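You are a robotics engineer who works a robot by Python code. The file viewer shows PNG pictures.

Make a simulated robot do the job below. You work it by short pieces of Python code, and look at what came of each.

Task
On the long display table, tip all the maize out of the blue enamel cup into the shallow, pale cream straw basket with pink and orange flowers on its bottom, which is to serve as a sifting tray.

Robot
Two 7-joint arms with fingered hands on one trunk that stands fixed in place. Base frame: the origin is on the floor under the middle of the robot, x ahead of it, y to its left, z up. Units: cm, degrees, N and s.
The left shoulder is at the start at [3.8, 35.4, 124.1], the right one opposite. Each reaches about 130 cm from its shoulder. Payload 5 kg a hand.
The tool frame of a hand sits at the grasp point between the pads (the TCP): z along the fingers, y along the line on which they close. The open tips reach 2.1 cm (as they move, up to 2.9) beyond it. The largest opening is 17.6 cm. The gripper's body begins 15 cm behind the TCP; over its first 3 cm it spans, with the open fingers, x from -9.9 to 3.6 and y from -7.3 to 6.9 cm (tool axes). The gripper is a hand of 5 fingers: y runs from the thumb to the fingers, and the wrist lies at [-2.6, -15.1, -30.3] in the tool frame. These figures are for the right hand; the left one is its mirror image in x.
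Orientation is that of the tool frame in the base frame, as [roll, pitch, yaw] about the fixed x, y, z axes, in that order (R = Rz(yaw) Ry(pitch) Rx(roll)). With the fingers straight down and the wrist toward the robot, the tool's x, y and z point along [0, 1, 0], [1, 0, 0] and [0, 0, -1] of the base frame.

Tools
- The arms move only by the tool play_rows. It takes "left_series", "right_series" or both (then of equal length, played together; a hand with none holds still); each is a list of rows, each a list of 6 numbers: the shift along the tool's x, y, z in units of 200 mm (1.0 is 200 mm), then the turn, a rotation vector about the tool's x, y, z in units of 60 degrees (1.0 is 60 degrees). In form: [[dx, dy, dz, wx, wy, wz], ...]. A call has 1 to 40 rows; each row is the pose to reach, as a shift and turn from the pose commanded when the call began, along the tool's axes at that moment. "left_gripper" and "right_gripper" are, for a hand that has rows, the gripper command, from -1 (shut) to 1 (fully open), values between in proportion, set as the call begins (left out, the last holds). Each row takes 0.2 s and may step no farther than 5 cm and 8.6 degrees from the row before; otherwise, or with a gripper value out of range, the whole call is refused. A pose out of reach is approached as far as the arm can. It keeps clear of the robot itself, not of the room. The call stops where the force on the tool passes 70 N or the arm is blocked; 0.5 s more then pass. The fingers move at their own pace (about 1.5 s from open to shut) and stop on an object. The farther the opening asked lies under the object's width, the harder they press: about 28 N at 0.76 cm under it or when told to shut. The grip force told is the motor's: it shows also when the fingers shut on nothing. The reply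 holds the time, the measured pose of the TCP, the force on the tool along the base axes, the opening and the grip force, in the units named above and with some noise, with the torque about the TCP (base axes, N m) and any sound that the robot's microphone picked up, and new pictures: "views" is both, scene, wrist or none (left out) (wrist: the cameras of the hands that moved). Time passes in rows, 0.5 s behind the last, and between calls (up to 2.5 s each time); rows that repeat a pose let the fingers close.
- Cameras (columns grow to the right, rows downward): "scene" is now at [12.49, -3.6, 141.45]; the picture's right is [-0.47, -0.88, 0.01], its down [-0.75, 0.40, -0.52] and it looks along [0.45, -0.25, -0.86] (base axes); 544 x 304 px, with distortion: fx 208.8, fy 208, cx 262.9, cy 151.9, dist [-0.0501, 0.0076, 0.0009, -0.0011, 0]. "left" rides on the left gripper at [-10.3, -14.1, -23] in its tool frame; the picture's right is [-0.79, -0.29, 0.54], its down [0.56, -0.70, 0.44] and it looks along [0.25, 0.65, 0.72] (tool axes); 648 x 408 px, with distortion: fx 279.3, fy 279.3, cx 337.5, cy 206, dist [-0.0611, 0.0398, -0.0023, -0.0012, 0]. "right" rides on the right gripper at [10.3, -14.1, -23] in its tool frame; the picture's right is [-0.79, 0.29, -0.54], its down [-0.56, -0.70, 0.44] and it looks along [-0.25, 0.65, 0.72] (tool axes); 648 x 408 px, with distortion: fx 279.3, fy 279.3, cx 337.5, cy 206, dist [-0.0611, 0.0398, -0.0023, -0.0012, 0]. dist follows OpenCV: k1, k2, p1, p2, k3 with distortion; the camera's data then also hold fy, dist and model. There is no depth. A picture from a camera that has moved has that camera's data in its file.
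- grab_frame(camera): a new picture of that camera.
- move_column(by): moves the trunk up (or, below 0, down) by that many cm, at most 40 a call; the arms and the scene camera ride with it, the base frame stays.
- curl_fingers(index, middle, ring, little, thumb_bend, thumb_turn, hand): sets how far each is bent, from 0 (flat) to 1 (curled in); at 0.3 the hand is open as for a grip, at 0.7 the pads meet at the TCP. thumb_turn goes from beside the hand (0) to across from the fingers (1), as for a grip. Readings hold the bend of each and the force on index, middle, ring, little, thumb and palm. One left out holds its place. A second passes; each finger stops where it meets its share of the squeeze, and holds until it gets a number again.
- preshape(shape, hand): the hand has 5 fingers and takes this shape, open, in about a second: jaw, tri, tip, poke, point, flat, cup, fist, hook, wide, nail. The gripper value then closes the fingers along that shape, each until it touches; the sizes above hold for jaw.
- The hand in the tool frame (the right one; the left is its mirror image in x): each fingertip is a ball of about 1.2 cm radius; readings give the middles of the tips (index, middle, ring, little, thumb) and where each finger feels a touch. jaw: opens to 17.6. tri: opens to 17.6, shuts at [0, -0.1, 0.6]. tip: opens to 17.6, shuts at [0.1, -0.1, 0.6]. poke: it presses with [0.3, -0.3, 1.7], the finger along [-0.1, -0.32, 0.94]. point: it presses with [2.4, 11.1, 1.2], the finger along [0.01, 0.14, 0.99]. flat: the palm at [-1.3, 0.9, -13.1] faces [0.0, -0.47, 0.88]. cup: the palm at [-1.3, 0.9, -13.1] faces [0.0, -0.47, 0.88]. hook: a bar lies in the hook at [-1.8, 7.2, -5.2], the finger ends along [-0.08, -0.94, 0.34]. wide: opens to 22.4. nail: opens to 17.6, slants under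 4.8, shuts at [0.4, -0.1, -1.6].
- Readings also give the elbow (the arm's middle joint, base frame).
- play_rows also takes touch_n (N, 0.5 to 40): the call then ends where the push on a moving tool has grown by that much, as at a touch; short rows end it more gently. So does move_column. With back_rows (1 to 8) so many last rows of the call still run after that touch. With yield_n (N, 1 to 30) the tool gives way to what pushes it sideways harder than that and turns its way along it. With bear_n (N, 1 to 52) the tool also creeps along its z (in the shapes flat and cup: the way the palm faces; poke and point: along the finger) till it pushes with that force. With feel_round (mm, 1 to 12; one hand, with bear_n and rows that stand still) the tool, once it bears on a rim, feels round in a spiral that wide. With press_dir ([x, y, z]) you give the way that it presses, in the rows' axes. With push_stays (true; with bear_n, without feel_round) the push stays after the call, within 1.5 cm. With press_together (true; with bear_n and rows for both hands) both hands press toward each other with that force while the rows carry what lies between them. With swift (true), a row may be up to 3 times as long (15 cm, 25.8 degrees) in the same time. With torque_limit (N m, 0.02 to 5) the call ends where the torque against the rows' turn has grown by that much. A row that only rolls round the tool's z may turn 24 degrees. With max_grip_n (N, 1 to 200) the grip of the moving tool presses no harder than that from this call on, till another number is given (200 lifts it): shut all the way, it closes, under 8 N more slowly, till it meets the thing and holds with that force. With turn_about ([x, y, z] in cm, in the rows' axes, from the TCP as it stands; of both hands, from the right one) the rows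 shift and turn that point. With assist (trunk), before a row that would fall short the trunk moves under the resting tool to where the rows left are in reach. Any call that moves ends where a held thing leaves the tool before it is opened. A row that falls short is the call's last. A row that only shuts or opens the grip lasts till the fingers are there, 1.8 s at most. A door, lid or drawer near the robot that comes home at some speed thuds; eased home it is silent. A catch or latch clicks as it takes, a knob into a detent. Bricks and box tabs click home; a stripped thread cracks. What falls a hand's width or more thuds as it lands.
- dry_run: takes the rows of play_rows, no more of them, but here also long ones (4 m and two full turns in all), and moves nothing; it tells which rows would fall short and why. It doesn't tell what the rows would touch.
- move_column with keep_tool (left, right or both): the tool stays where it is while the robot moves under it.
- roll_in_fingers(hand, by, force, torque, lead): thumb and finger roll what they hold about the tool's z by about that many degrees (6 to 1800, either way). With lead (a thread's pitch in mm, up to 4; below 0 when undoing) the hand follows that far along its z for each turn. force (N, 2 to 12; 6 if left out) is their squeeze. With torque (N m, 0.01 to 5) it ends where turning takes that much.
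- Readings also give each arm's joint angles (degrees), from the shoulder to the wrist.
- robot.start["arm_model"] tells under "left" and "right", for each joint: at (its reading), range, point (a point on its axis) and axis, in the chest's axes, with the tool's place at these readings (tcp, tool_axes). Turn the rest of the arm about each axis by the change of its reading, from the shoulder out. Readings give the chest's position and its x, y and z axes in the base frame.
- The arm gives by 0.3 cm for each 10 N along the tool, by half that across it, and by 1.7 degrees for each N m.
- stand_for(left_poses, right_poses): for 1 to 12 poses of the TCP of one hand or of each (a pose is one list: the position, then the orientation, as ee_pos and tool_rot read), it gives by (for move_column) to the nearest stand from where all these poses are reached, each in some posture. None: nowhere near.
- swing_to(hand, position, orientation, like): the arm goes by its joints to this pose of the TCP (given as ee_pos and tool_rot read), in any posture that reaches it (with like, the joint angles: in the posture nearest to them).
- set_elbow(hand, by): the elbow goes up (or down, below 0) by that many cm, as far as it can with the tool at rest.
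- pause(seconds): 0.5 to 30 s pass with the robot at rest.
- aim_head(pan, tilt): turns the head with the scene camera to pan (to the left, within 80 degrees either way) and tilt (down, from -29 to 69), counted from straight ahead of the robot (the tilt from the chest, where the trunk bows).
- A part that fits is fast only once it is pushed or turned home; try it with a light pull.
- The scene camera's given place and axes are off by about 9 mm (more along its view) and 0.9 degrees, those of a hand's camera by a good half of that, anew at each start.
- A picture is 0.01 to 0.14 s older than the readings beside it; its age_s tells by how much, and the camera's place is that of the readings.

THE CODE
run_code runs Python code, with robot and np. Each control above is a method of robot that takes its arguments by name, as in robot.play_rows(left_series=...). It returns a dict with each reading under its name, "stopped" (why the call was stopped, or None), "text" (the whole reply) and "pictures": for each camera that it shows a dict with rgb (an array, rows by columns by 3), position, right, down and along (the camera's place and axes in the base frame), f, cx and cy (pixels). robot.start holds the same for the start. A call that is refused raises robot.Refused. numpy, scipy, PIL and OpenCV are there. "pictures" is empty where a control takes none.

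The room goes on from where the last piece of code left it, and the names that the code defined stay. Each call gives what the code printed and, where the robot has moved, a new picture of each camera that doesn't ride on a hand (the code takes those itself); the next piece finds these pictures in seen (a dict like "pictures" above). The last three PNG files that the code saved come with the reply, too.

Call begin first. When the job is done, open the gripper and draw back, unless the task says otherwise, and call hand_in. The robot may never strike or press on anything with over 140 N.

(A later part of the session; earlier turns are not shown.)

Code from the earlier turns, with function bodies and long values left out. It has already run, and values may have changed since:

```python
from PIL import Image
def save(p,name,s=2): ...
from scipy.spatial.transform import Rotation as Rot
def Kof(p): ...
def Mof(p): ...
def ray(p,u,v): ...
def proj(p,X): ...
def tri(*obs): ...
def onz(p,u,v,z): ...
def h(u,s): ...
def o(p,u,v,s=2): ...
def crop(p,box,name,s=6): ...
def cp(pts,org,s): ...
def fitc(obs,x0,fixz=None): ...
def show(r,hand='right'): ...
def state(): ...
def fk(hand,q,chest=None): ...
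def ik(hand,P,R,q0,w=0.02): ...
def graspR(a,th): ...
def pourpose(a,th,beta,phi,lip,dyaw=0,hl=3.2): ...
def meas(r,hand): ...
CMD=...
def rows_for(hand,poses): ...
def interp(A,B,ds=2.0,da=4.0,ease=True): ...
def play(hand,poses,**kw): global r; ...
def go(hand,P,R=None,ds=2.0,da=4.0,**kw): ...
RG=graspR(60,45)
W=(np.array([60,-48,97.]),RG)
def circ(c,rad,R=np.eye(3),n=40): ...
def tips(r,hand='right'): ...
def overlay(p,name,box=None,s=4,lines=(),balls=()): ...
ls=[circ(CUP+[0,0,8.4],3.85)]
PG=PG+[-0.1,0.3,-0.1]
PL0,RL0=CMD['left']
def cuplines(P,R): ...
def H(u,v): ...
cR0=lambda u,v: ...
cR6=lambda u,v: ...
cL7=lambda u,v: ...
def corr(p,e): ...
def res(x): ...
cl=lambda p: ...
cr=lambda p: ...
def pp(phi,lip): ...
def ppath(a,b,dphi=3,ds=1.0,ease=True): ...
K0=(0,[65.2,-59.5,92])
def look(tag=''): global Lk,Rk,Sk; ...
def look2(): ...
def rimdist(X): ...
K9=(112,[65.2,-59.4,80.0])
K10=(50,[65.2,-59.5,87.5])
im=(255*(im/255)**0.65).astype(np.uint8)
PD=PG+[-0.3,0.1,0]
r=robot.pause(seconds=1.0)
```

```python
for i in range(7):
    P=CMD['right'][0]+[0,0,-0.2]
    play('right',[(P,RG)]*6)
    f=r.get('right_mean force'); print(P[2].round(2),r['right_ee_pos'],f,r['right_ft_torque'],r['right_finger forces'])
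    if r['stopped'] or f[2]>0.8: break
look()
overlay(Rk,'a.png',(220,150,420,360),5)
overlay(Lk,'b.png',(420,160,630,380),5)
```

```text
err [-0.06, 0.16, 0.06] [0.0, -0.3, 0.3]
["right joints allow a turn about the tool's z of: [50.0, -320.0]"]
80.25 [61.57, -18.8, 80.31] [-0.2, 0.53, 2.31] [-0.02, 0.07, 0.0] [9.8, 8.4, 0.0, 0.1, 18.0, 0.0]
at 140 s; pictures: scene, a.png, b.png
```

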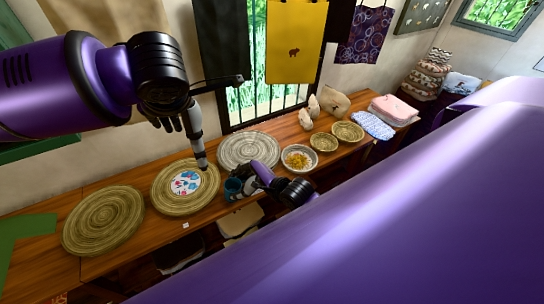

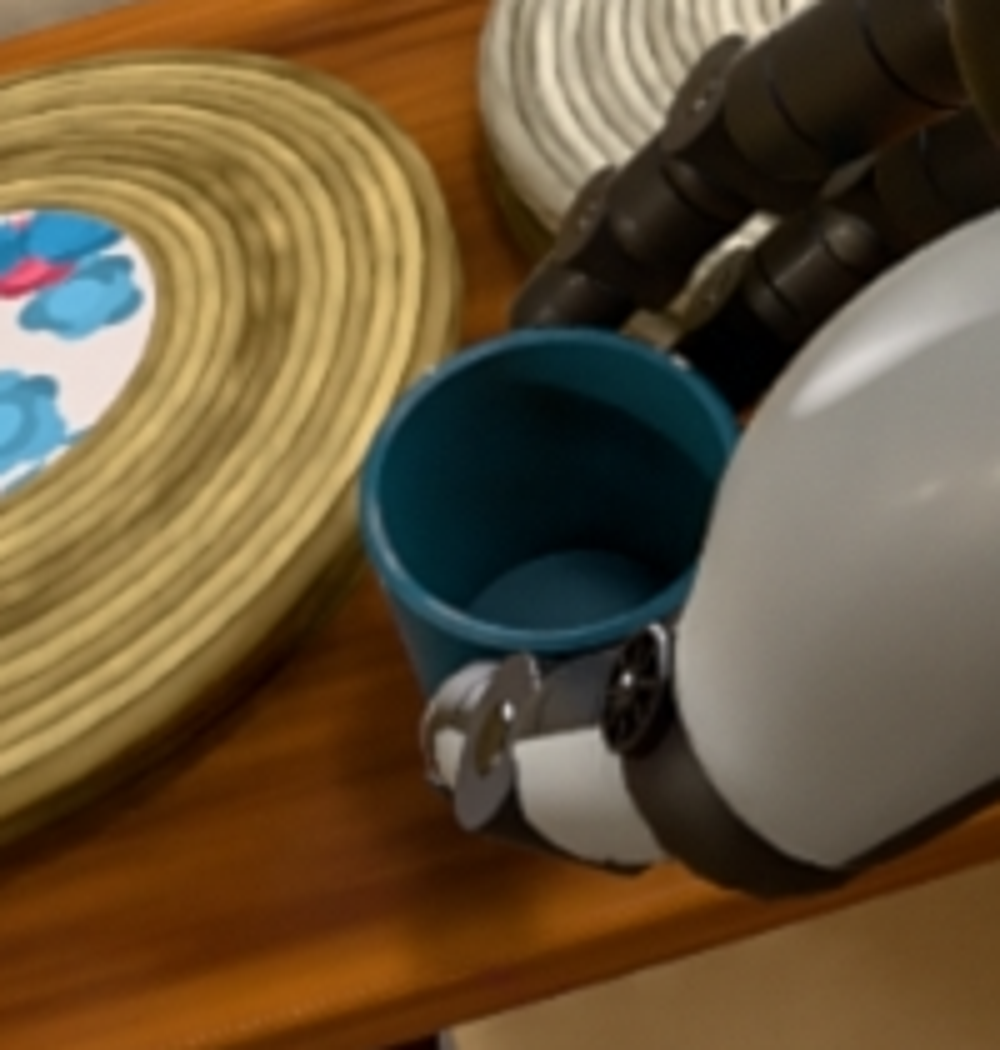

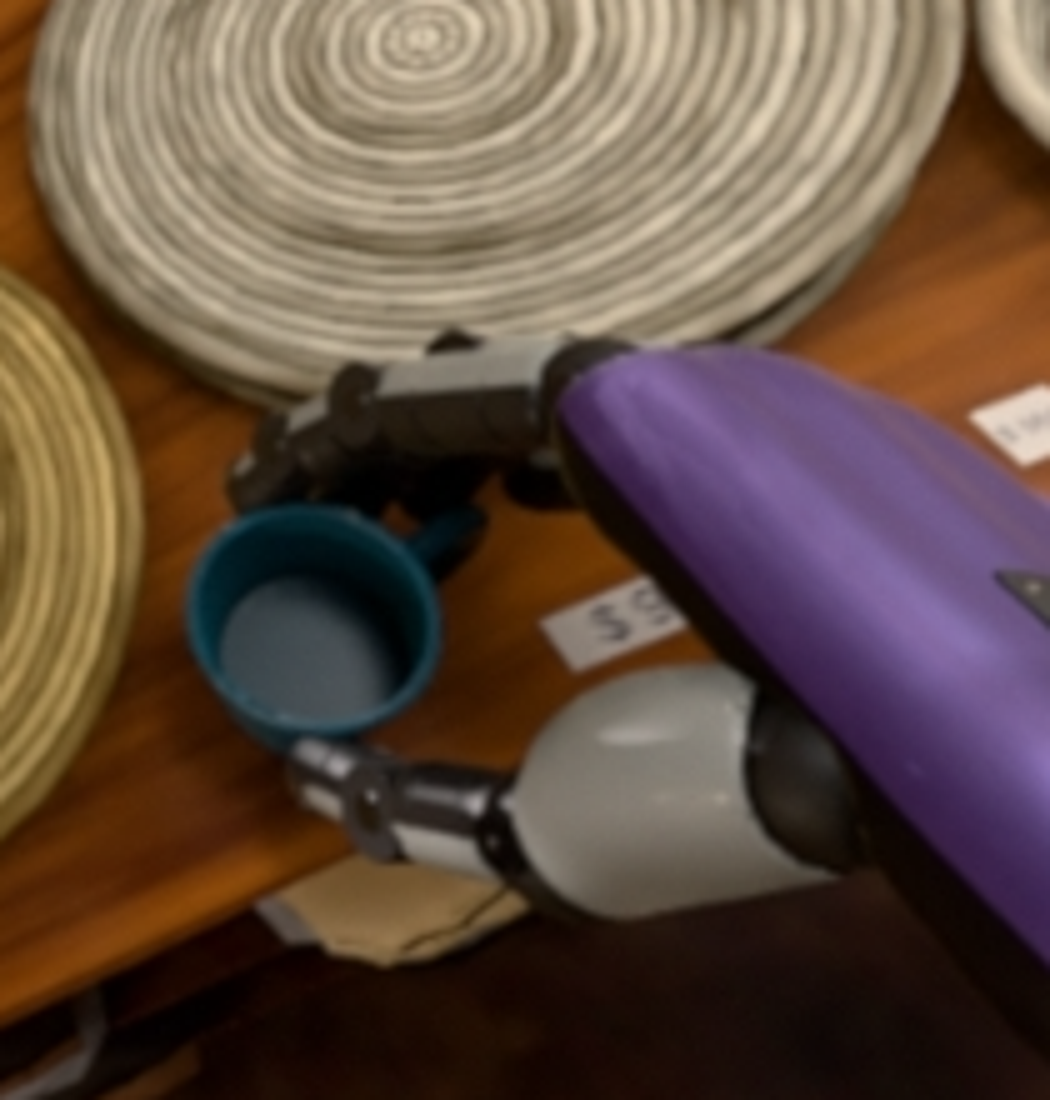

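```python
piv=np.array([63.7,-21.8,72.5]); ax=np.array([-0.94,-0.33,0]); Pc,Rc_=CMD['right']
ps=[]
for a in np.linspace(0.6,6,10):
    Q=Rot.from_rotvec(ax*np.radians(a)).as_matrix(); ps.append((piv+Q@(Pc-piv)+[0,0,0.08],Q@Rc_))
play('right',ps+[ps[-1]]*4,touch_n=6); show(r); print(r.get('right_mean force'))
look()
overlay(Rk,'a.png',(220,150,420,360),5)
overlay(Lk,'b.png',(420,160,630,380),5)
```

```text
err [-0.03, -0.03, 0.19] [-0.1, -0.1, 0.3]
["right joints allow a turn about the tool's z of: [50.0, -330.0]"]
stop None | pos [61.34, -18.25, 80.13] rot [173.8, -40.9, 64.5] F [0.6, 0.2, 5.6] T [0.04, 0.04, -0.01] open 8.3 grip 18.8
   bend [0.47, 0.47, 0.45, 0.45, 0.63, 1.0] ff [10.3, 8.7, 0.0, 0.0, 17.9, 0.0] q [-14.4, 13.4, -17.2, 126.3, -6.4, -51.5, 68.1] elbow [-7.07, -46.11, 90.31]
   tips [[1.74, 6.03, 1.09], [-2.07, 5.9, 1.45], [-4.79, 6.81, 0.04], [-7.56, 7.06, -2.13], [-0.06, -3.65, 0.73]]
[0.14, 0.31, 5.61]
at 143 s; pictures: scene, a.png, b.png
```

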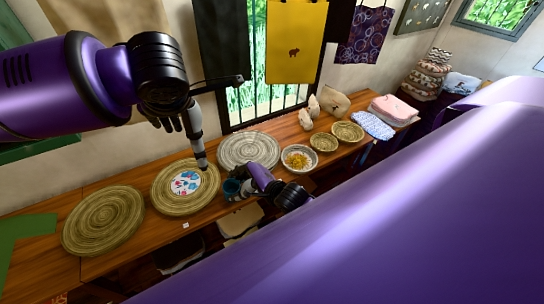

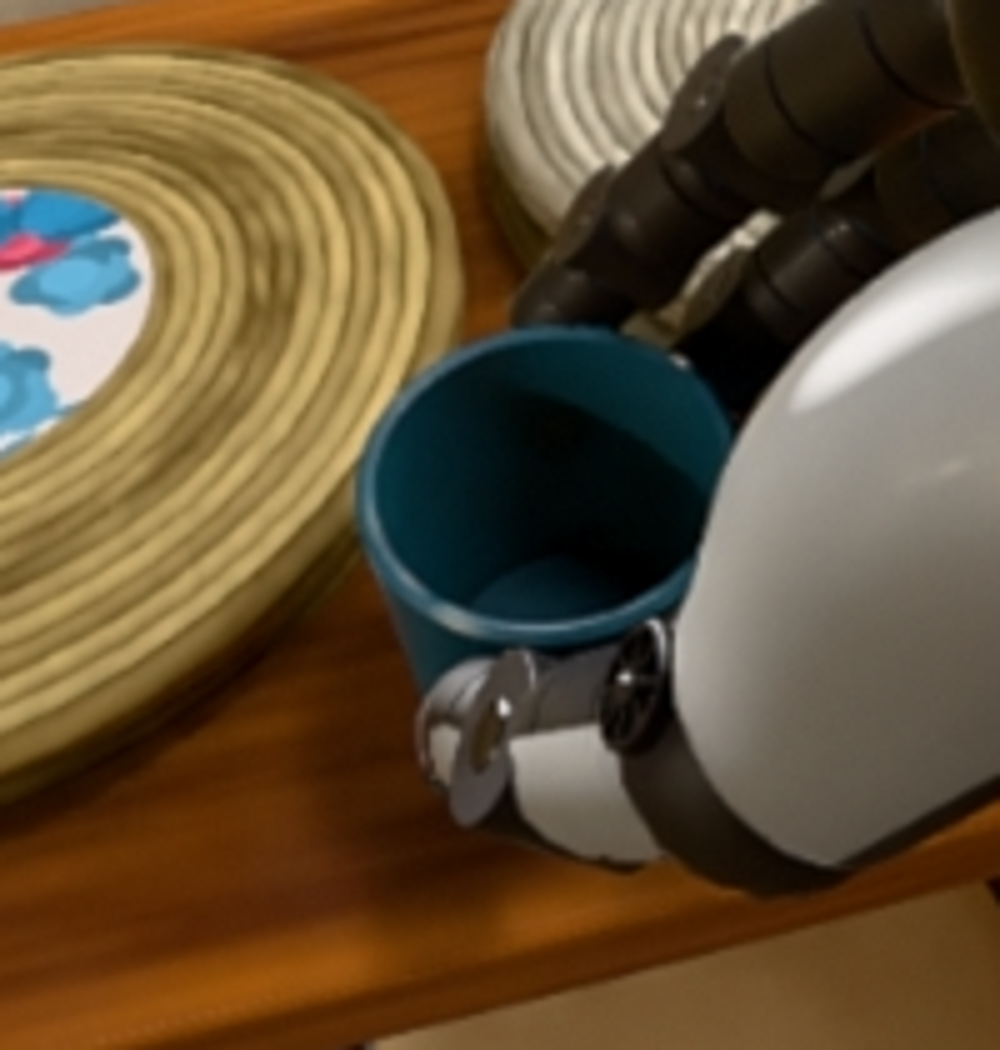

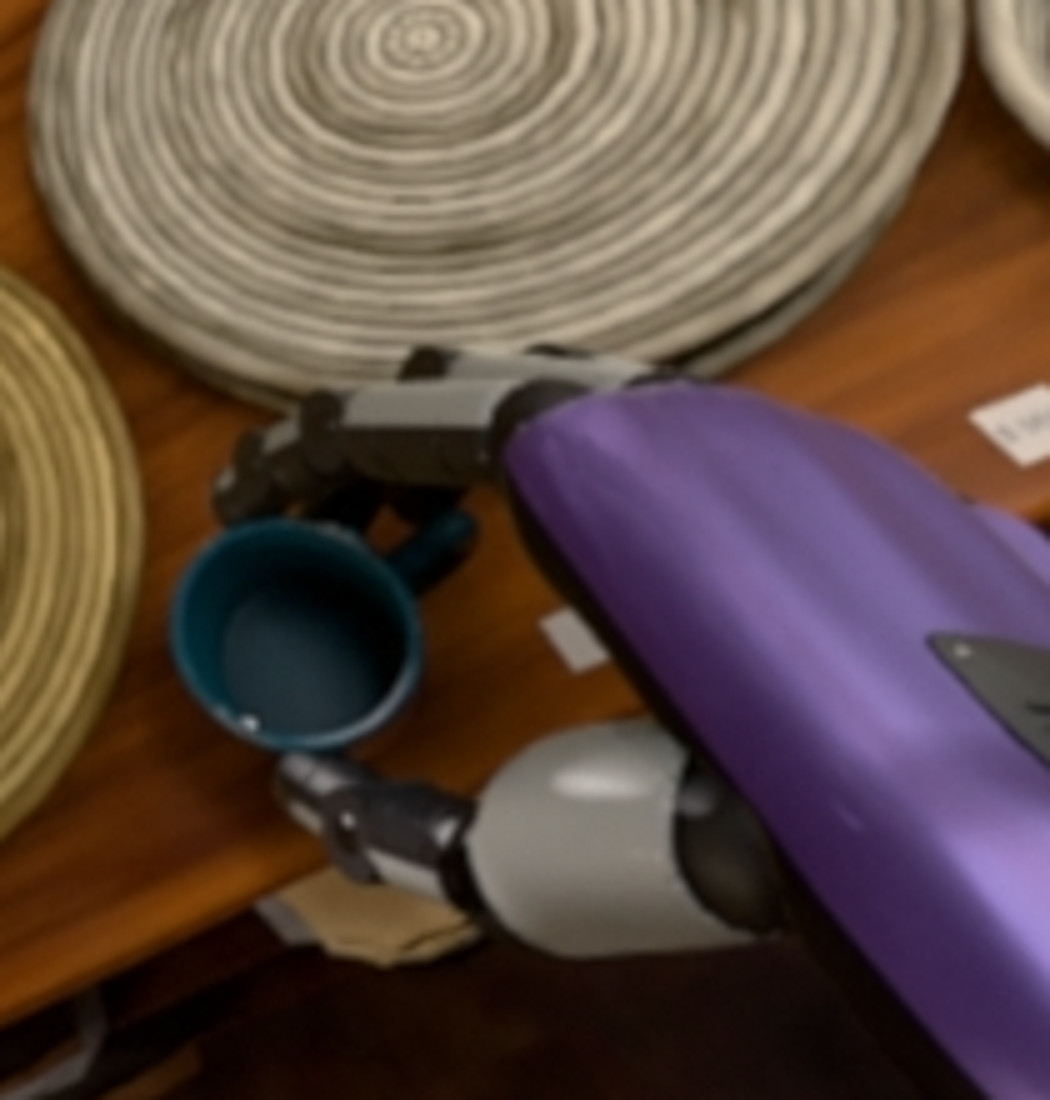

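```python
Pc,Rc_=CMD['right']
play('right',[(Pc+[0,0,0.12],Rc_)]*4); print(r.get('right_mean force'))
r=robot.curl_fingers(hand='right',index=0.41,middle=0.42,thumb_bend=0.42); show(r)
r=robot.pause(seconds=1.0); show(r); print(r['right_mean force'])
look()
overlay(Rk,'a.png',(220,150,420,360),5)
overlay(Lk,'b.png',(420,160,630,380),5,[],list(tips(r)))
```

```text
err [-0.04, -0.05, 0.08] [0.0, -0.1, 0.1]
["right joints allow a turn about the tool's z of: [50.0, -330.0]"]
[0.09, 0.26, 3.84]
stop None | pos [61.38, -18.13, 79.82] rot [173.9, -41.0, 64.3] F [0.3, 0.5, 0.1] T [0.02, -0.01, 0.0] open 13.63 grip 0.0
   bend [0.41, 0.39, 0.45, 0.45, 0.43, 1.0] ff [0.0, 0.1, 0.1, 0.1, 0.0, 0.1] q [-14.5, 13.3, -17.3, 126.2, -6.6, -51.4, 68.1] elbow [-7.43, -45.71, 90.28]
   tips [[0.98, 7.53, 0.75], [-1.9, 8.01, 0.99], [-4.79, 6.81, 0.04], [-7.56, 7.06, -2.13], [-0.94, -7.4, 0.4]]
stop None | pos [61.39, -18.13, 79.83] rot [173.9, -41.0, 64.3] F [0.3, -0.4, 0.1] T [-0.01, 0.02, -0.01] open 13.62 grip 0.1
   bend [0.41, 0.42, 0.45, 0.45, 0.43, 1.0] ff [0.0, 0.1, 0.0, 0.0, 0.0, 0.0] q [-14.5, 13.3, -17.3, 126.2, -6.6, -51.4, 68.1] elbow [-7.43, -45.71, 90.28]
   tips [[0.98, 7.53, 0.75], [-1.9, 7.39, 0.71], [-4.79, 6.81, 0.04], [-7.56, 7.06, -2.13], [-0.94, -7.4, 0.4]]
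[0.24, -0.17, -0.18]
at 146 s; pictures: scene, a.png, b.png
```

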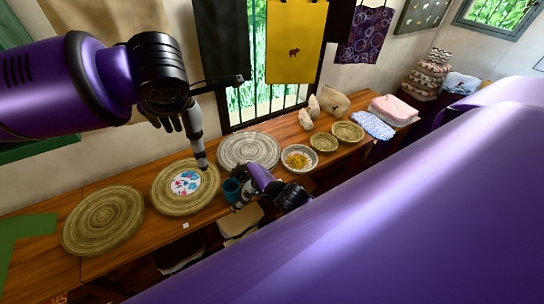

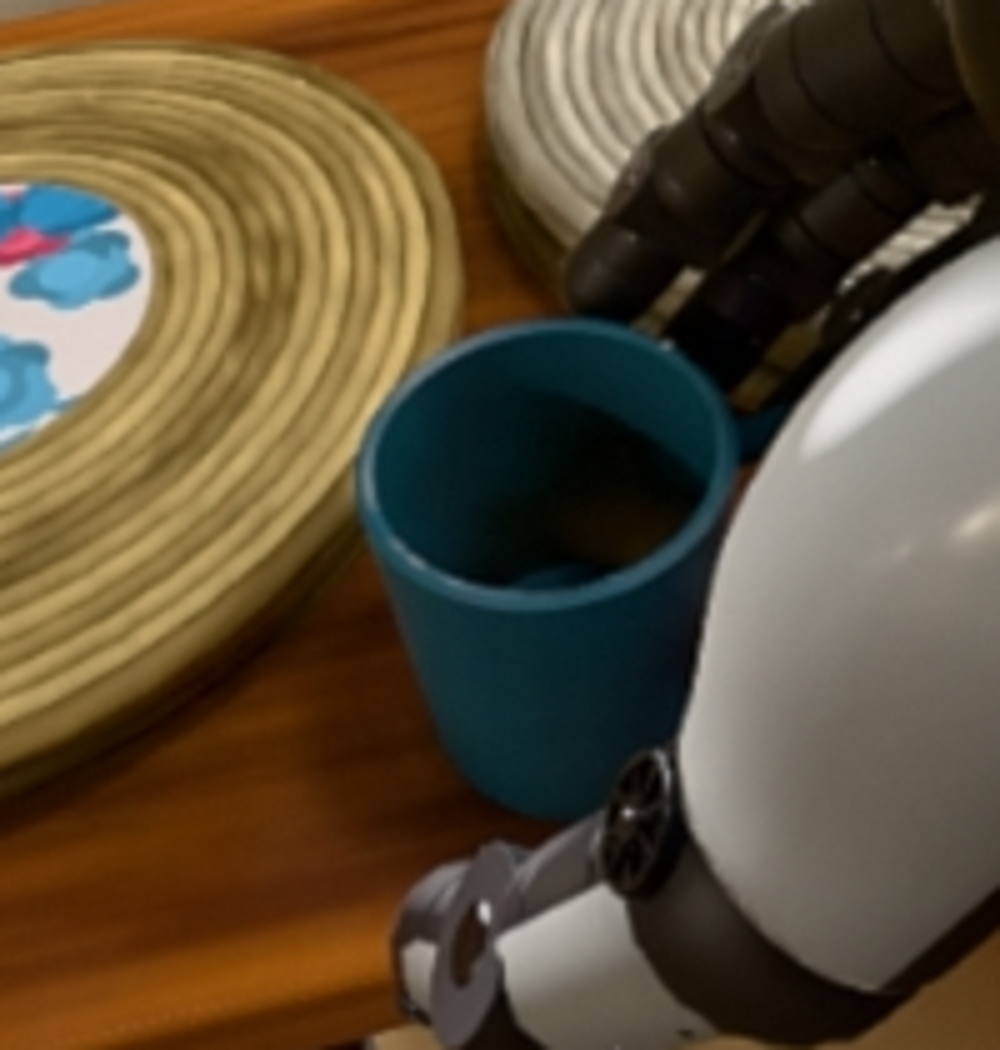

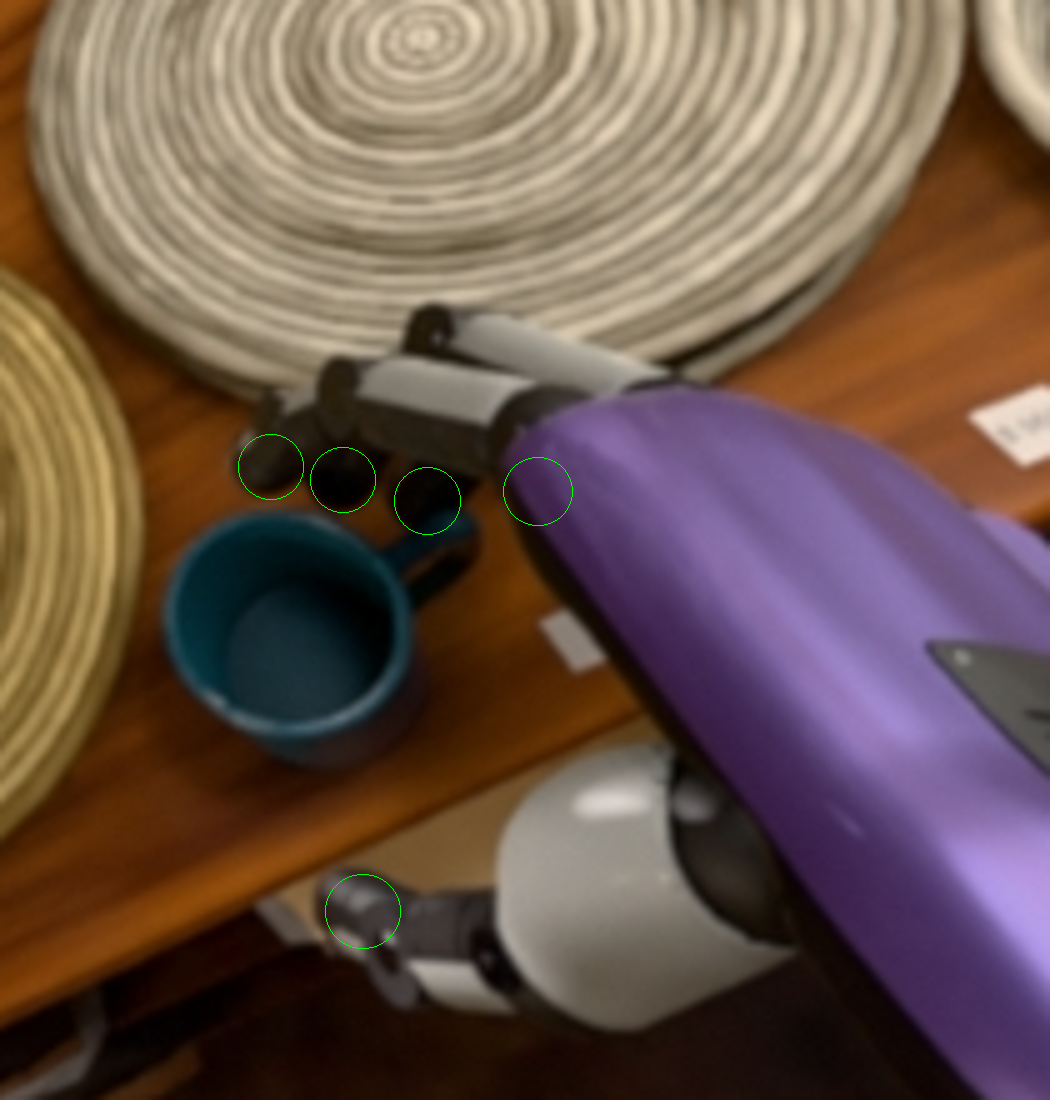

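```python
print(tips(r))
Pc,Rc_=CMD['right']
A=(Pc+[0.8,0,0.8],Rc_); B=(Pc+[0.9,0,10],Rc_)
play('right',interp(CMD['right'],A,0.4)+interp(A,B,0.8),touch_n=3); show(r)
look()
overlay(Lk,'b.png',(420,160,630,380),5)
```

```text
[[ 68.51 -20.78  80.51]
 [ 67.43 -22.69  78.64]
 [ 65.73 -24.73  77.2 ]
 [ 64.22 -27.91  77.03]
 [ 54.83 -14.9   78.32]]
err [-0.04, 0.11, 0.06] [0.0, -0.1, 0.1]
["right joints allow a turn about the tool's z of: [50.0, -340.0]"]
stop None | pos [62.23, -18.11, 90.12] rot [173.9, -41.0, 64.3] F [-0.8, -0.3, -0.8] T [0.0, 0.02, -0.02] open 13.62 grip 0.1
   bend [0.41, 0.42, 0.45, 0.45, 0.43, 1.0] ff [0.0, 0.0, 0.0, 0.1, 0.0, 0.1] q [-8.6, 13.0, -17.0, 135.2, -3.5, -65.8, 66.2] elbow [-2.24, -45.71, 89.48]
   tips [[0.98, 7.53, 0.75], [-1.9, 7.39, 0.71], [-4.79, 6.81, 0.04], [-7.56, 7.06, -2.13], [-0.94, -7.4, 0.4]]
at 152 s; pictures: scene, b.png
```

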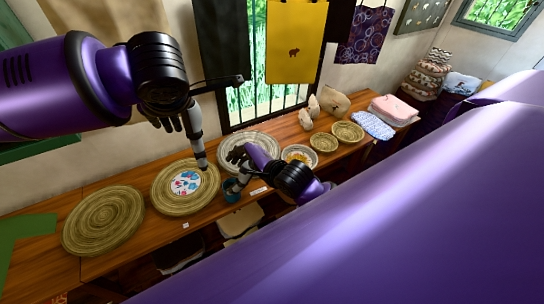

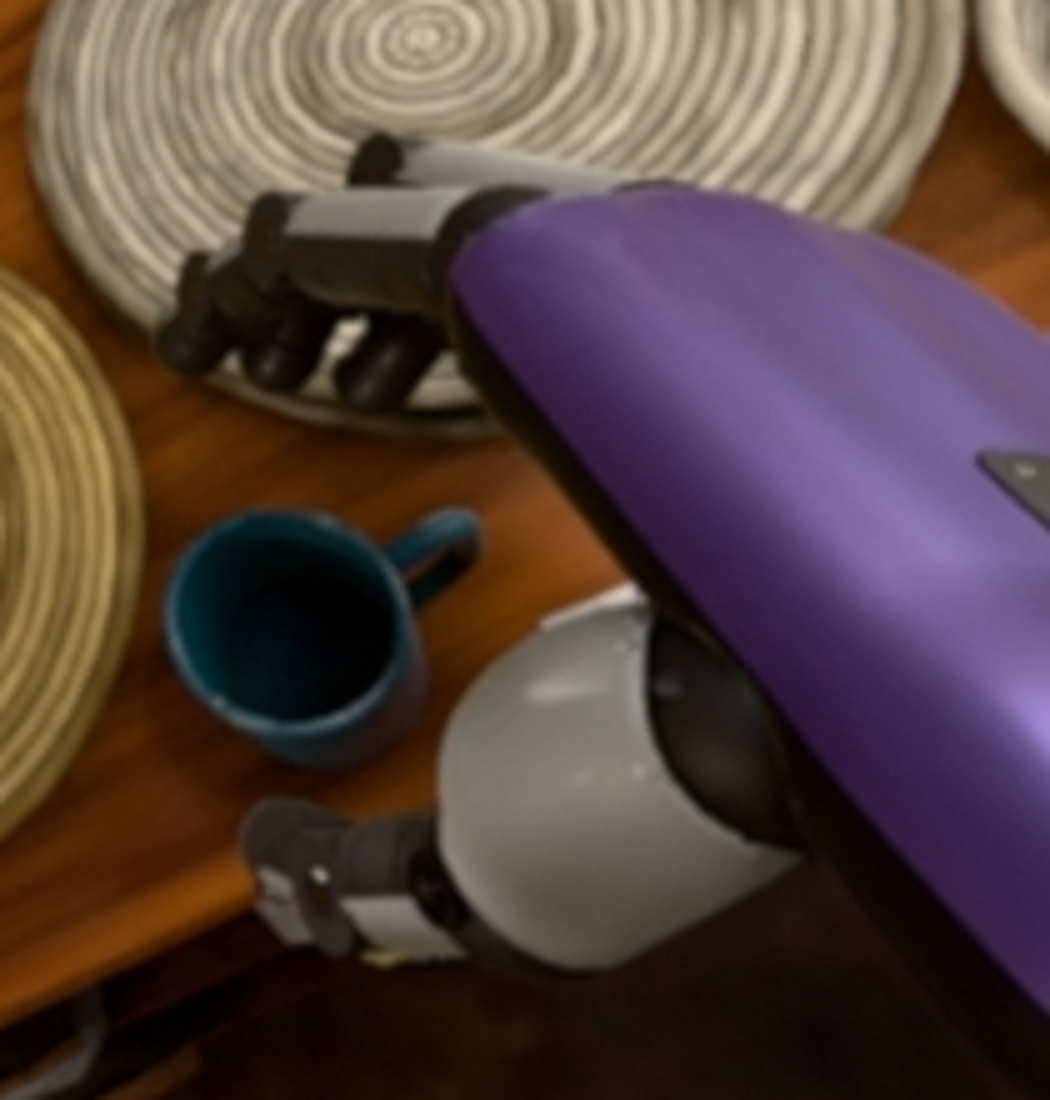

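```python
END=(np.array([47,-60,105.]),Rot.from_euler('xyz',[180,0,90],degrees=True).as_matrix())
ps=interp(CMD['right'],W,2.5,5); ps+=interp(W,END,2.5,5)
t=robot.dry_run(right_series=rows_for('right',ps[1::2]))['text']; print(len(ps),t)
if 'fall short' not in t:
    play('right',ps)
    r=robot.preshape(shape='jaw',hand='right'); r=robot.pause(seconds=2); show(r)
    look()
    save(Rk,'a.png'); save(Lk,'b.png'); overlay(Sk,'c.png',(140,100,380,240),5)
```

```text
36 every row is in reach
right fingertips at the last pose, as now bent (base frame): [[54.6, -58.9, 104.2], [54.4, -61.8, 104.2], [53.8, -64.7, 104.8], [54.1, -67.4, 107.1], [39.6, -60.9, 104.5]]
err [-0.08, 0.07, -0.01] [-0.2, -0.2, 0.1]
["right joints allow a turn about the tool's z of: [10.0, -220.0]"]
stop None | pos [46.94, -59.91, 104.97] rot [179.9, 0.2, 90.1] F [0.1, 0.5, -0.9] T [-0.02, 0.05, -0.02] open 16.81 grip 0.1
   bend [0.31, 0.3, 0.3, 0.3, 0.32, 0.97] ff [0.0, 0.1, 0.0, 0.1, 0.1, 0.0] q [-35.3, 59.4, 47.8, 141.7, 62.2, -79.3, 26.5] elbow [-9.35, -80.02, 118.33]
   tips [[1.17, 9.94, 0.5], [-1.95, 10.02, 0.73], [-4.81, 10.19, 0.09], [-7.42, 9.83, -3.38], [-0.02, -10.17, 0.42]]
at 163 s; pictures: scene, a.png, b.png, c.png
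```

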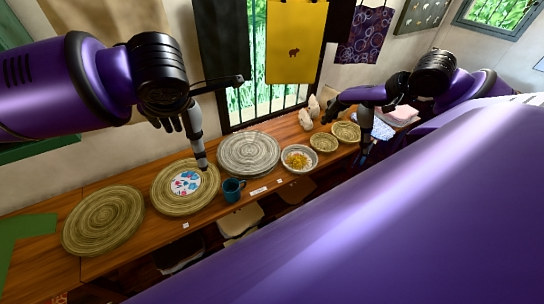

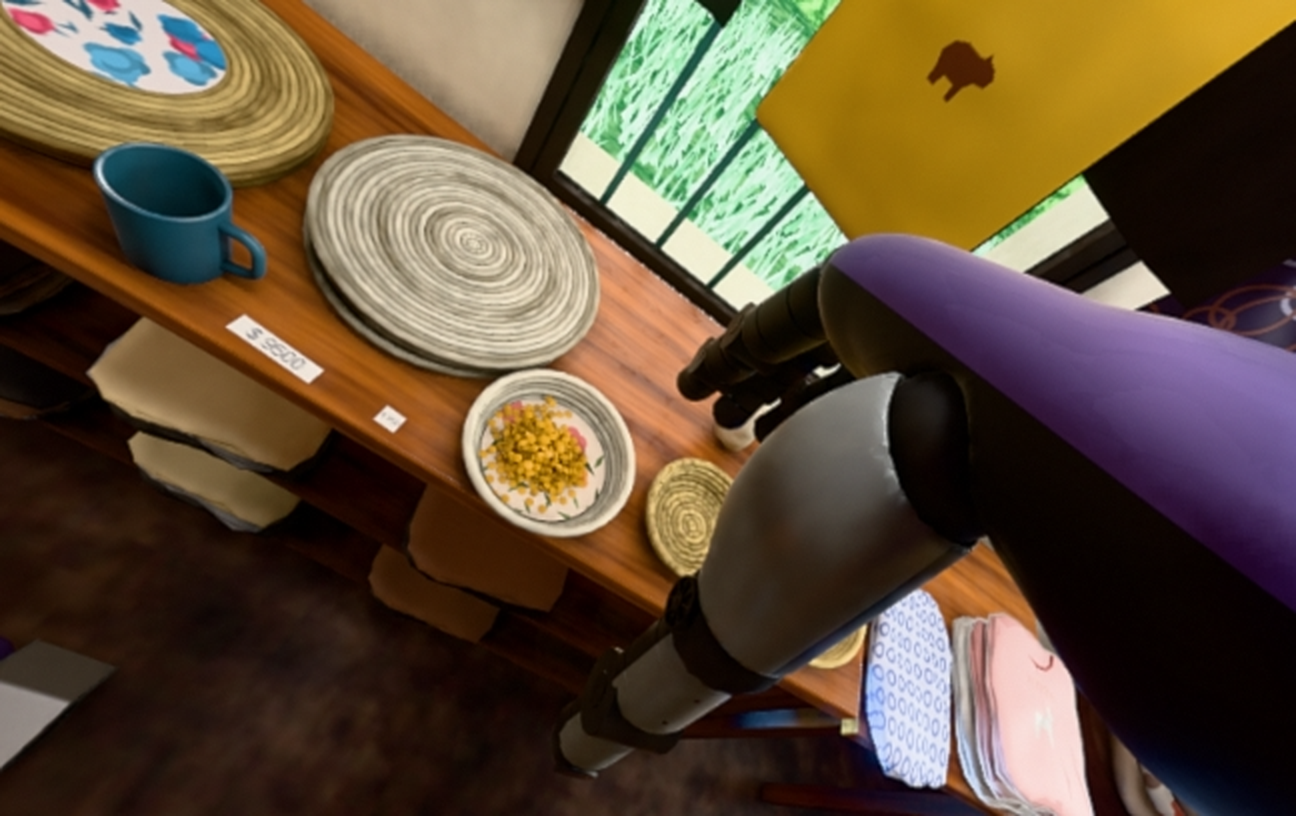

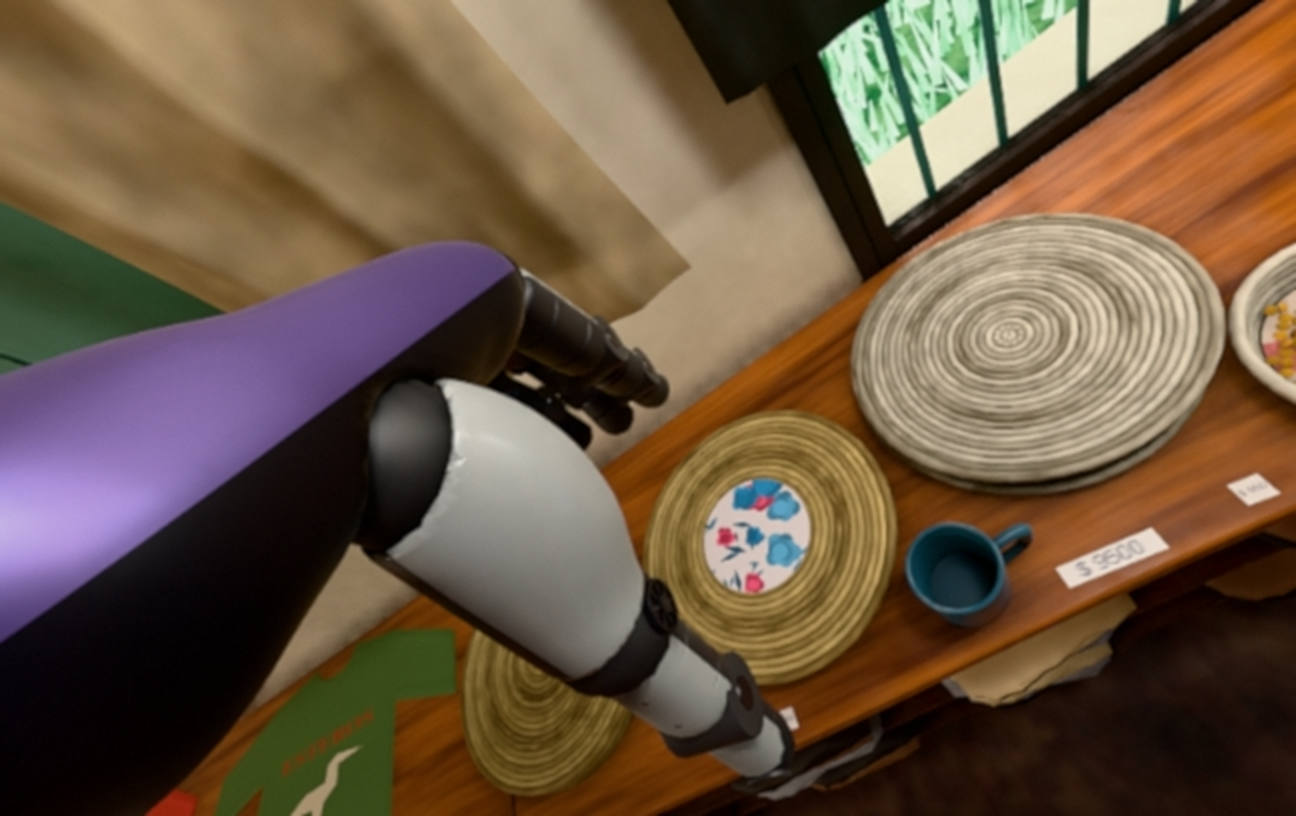

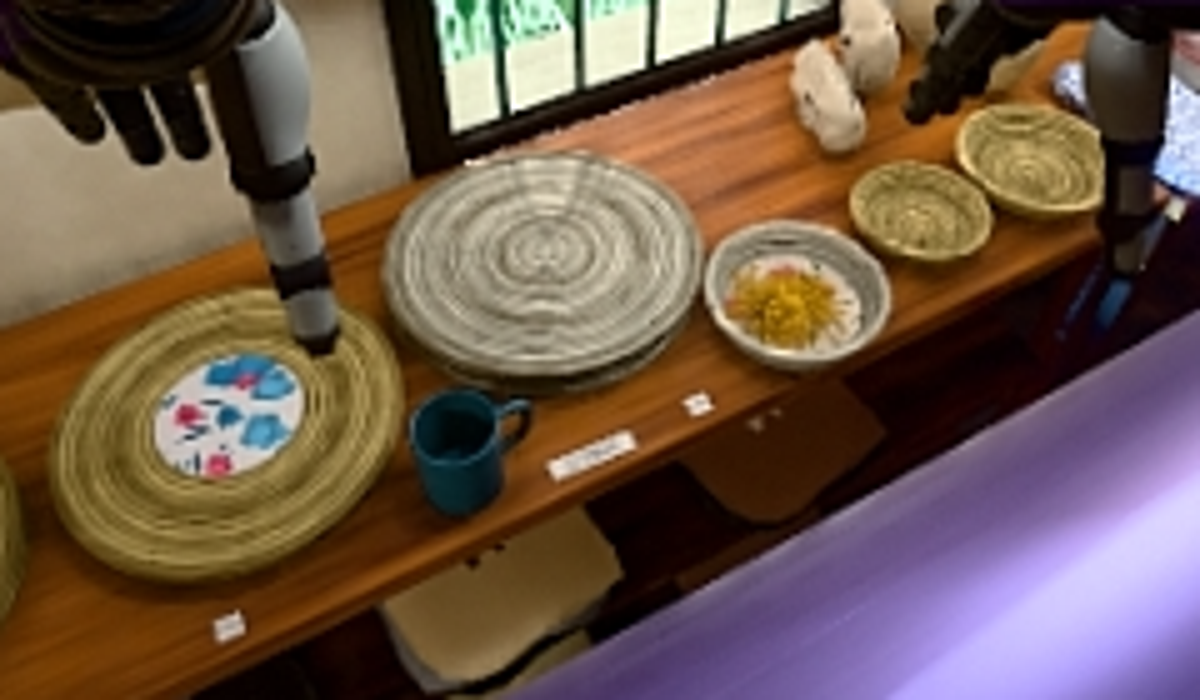

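Request:
hand_in()

```text
Handed in.
```

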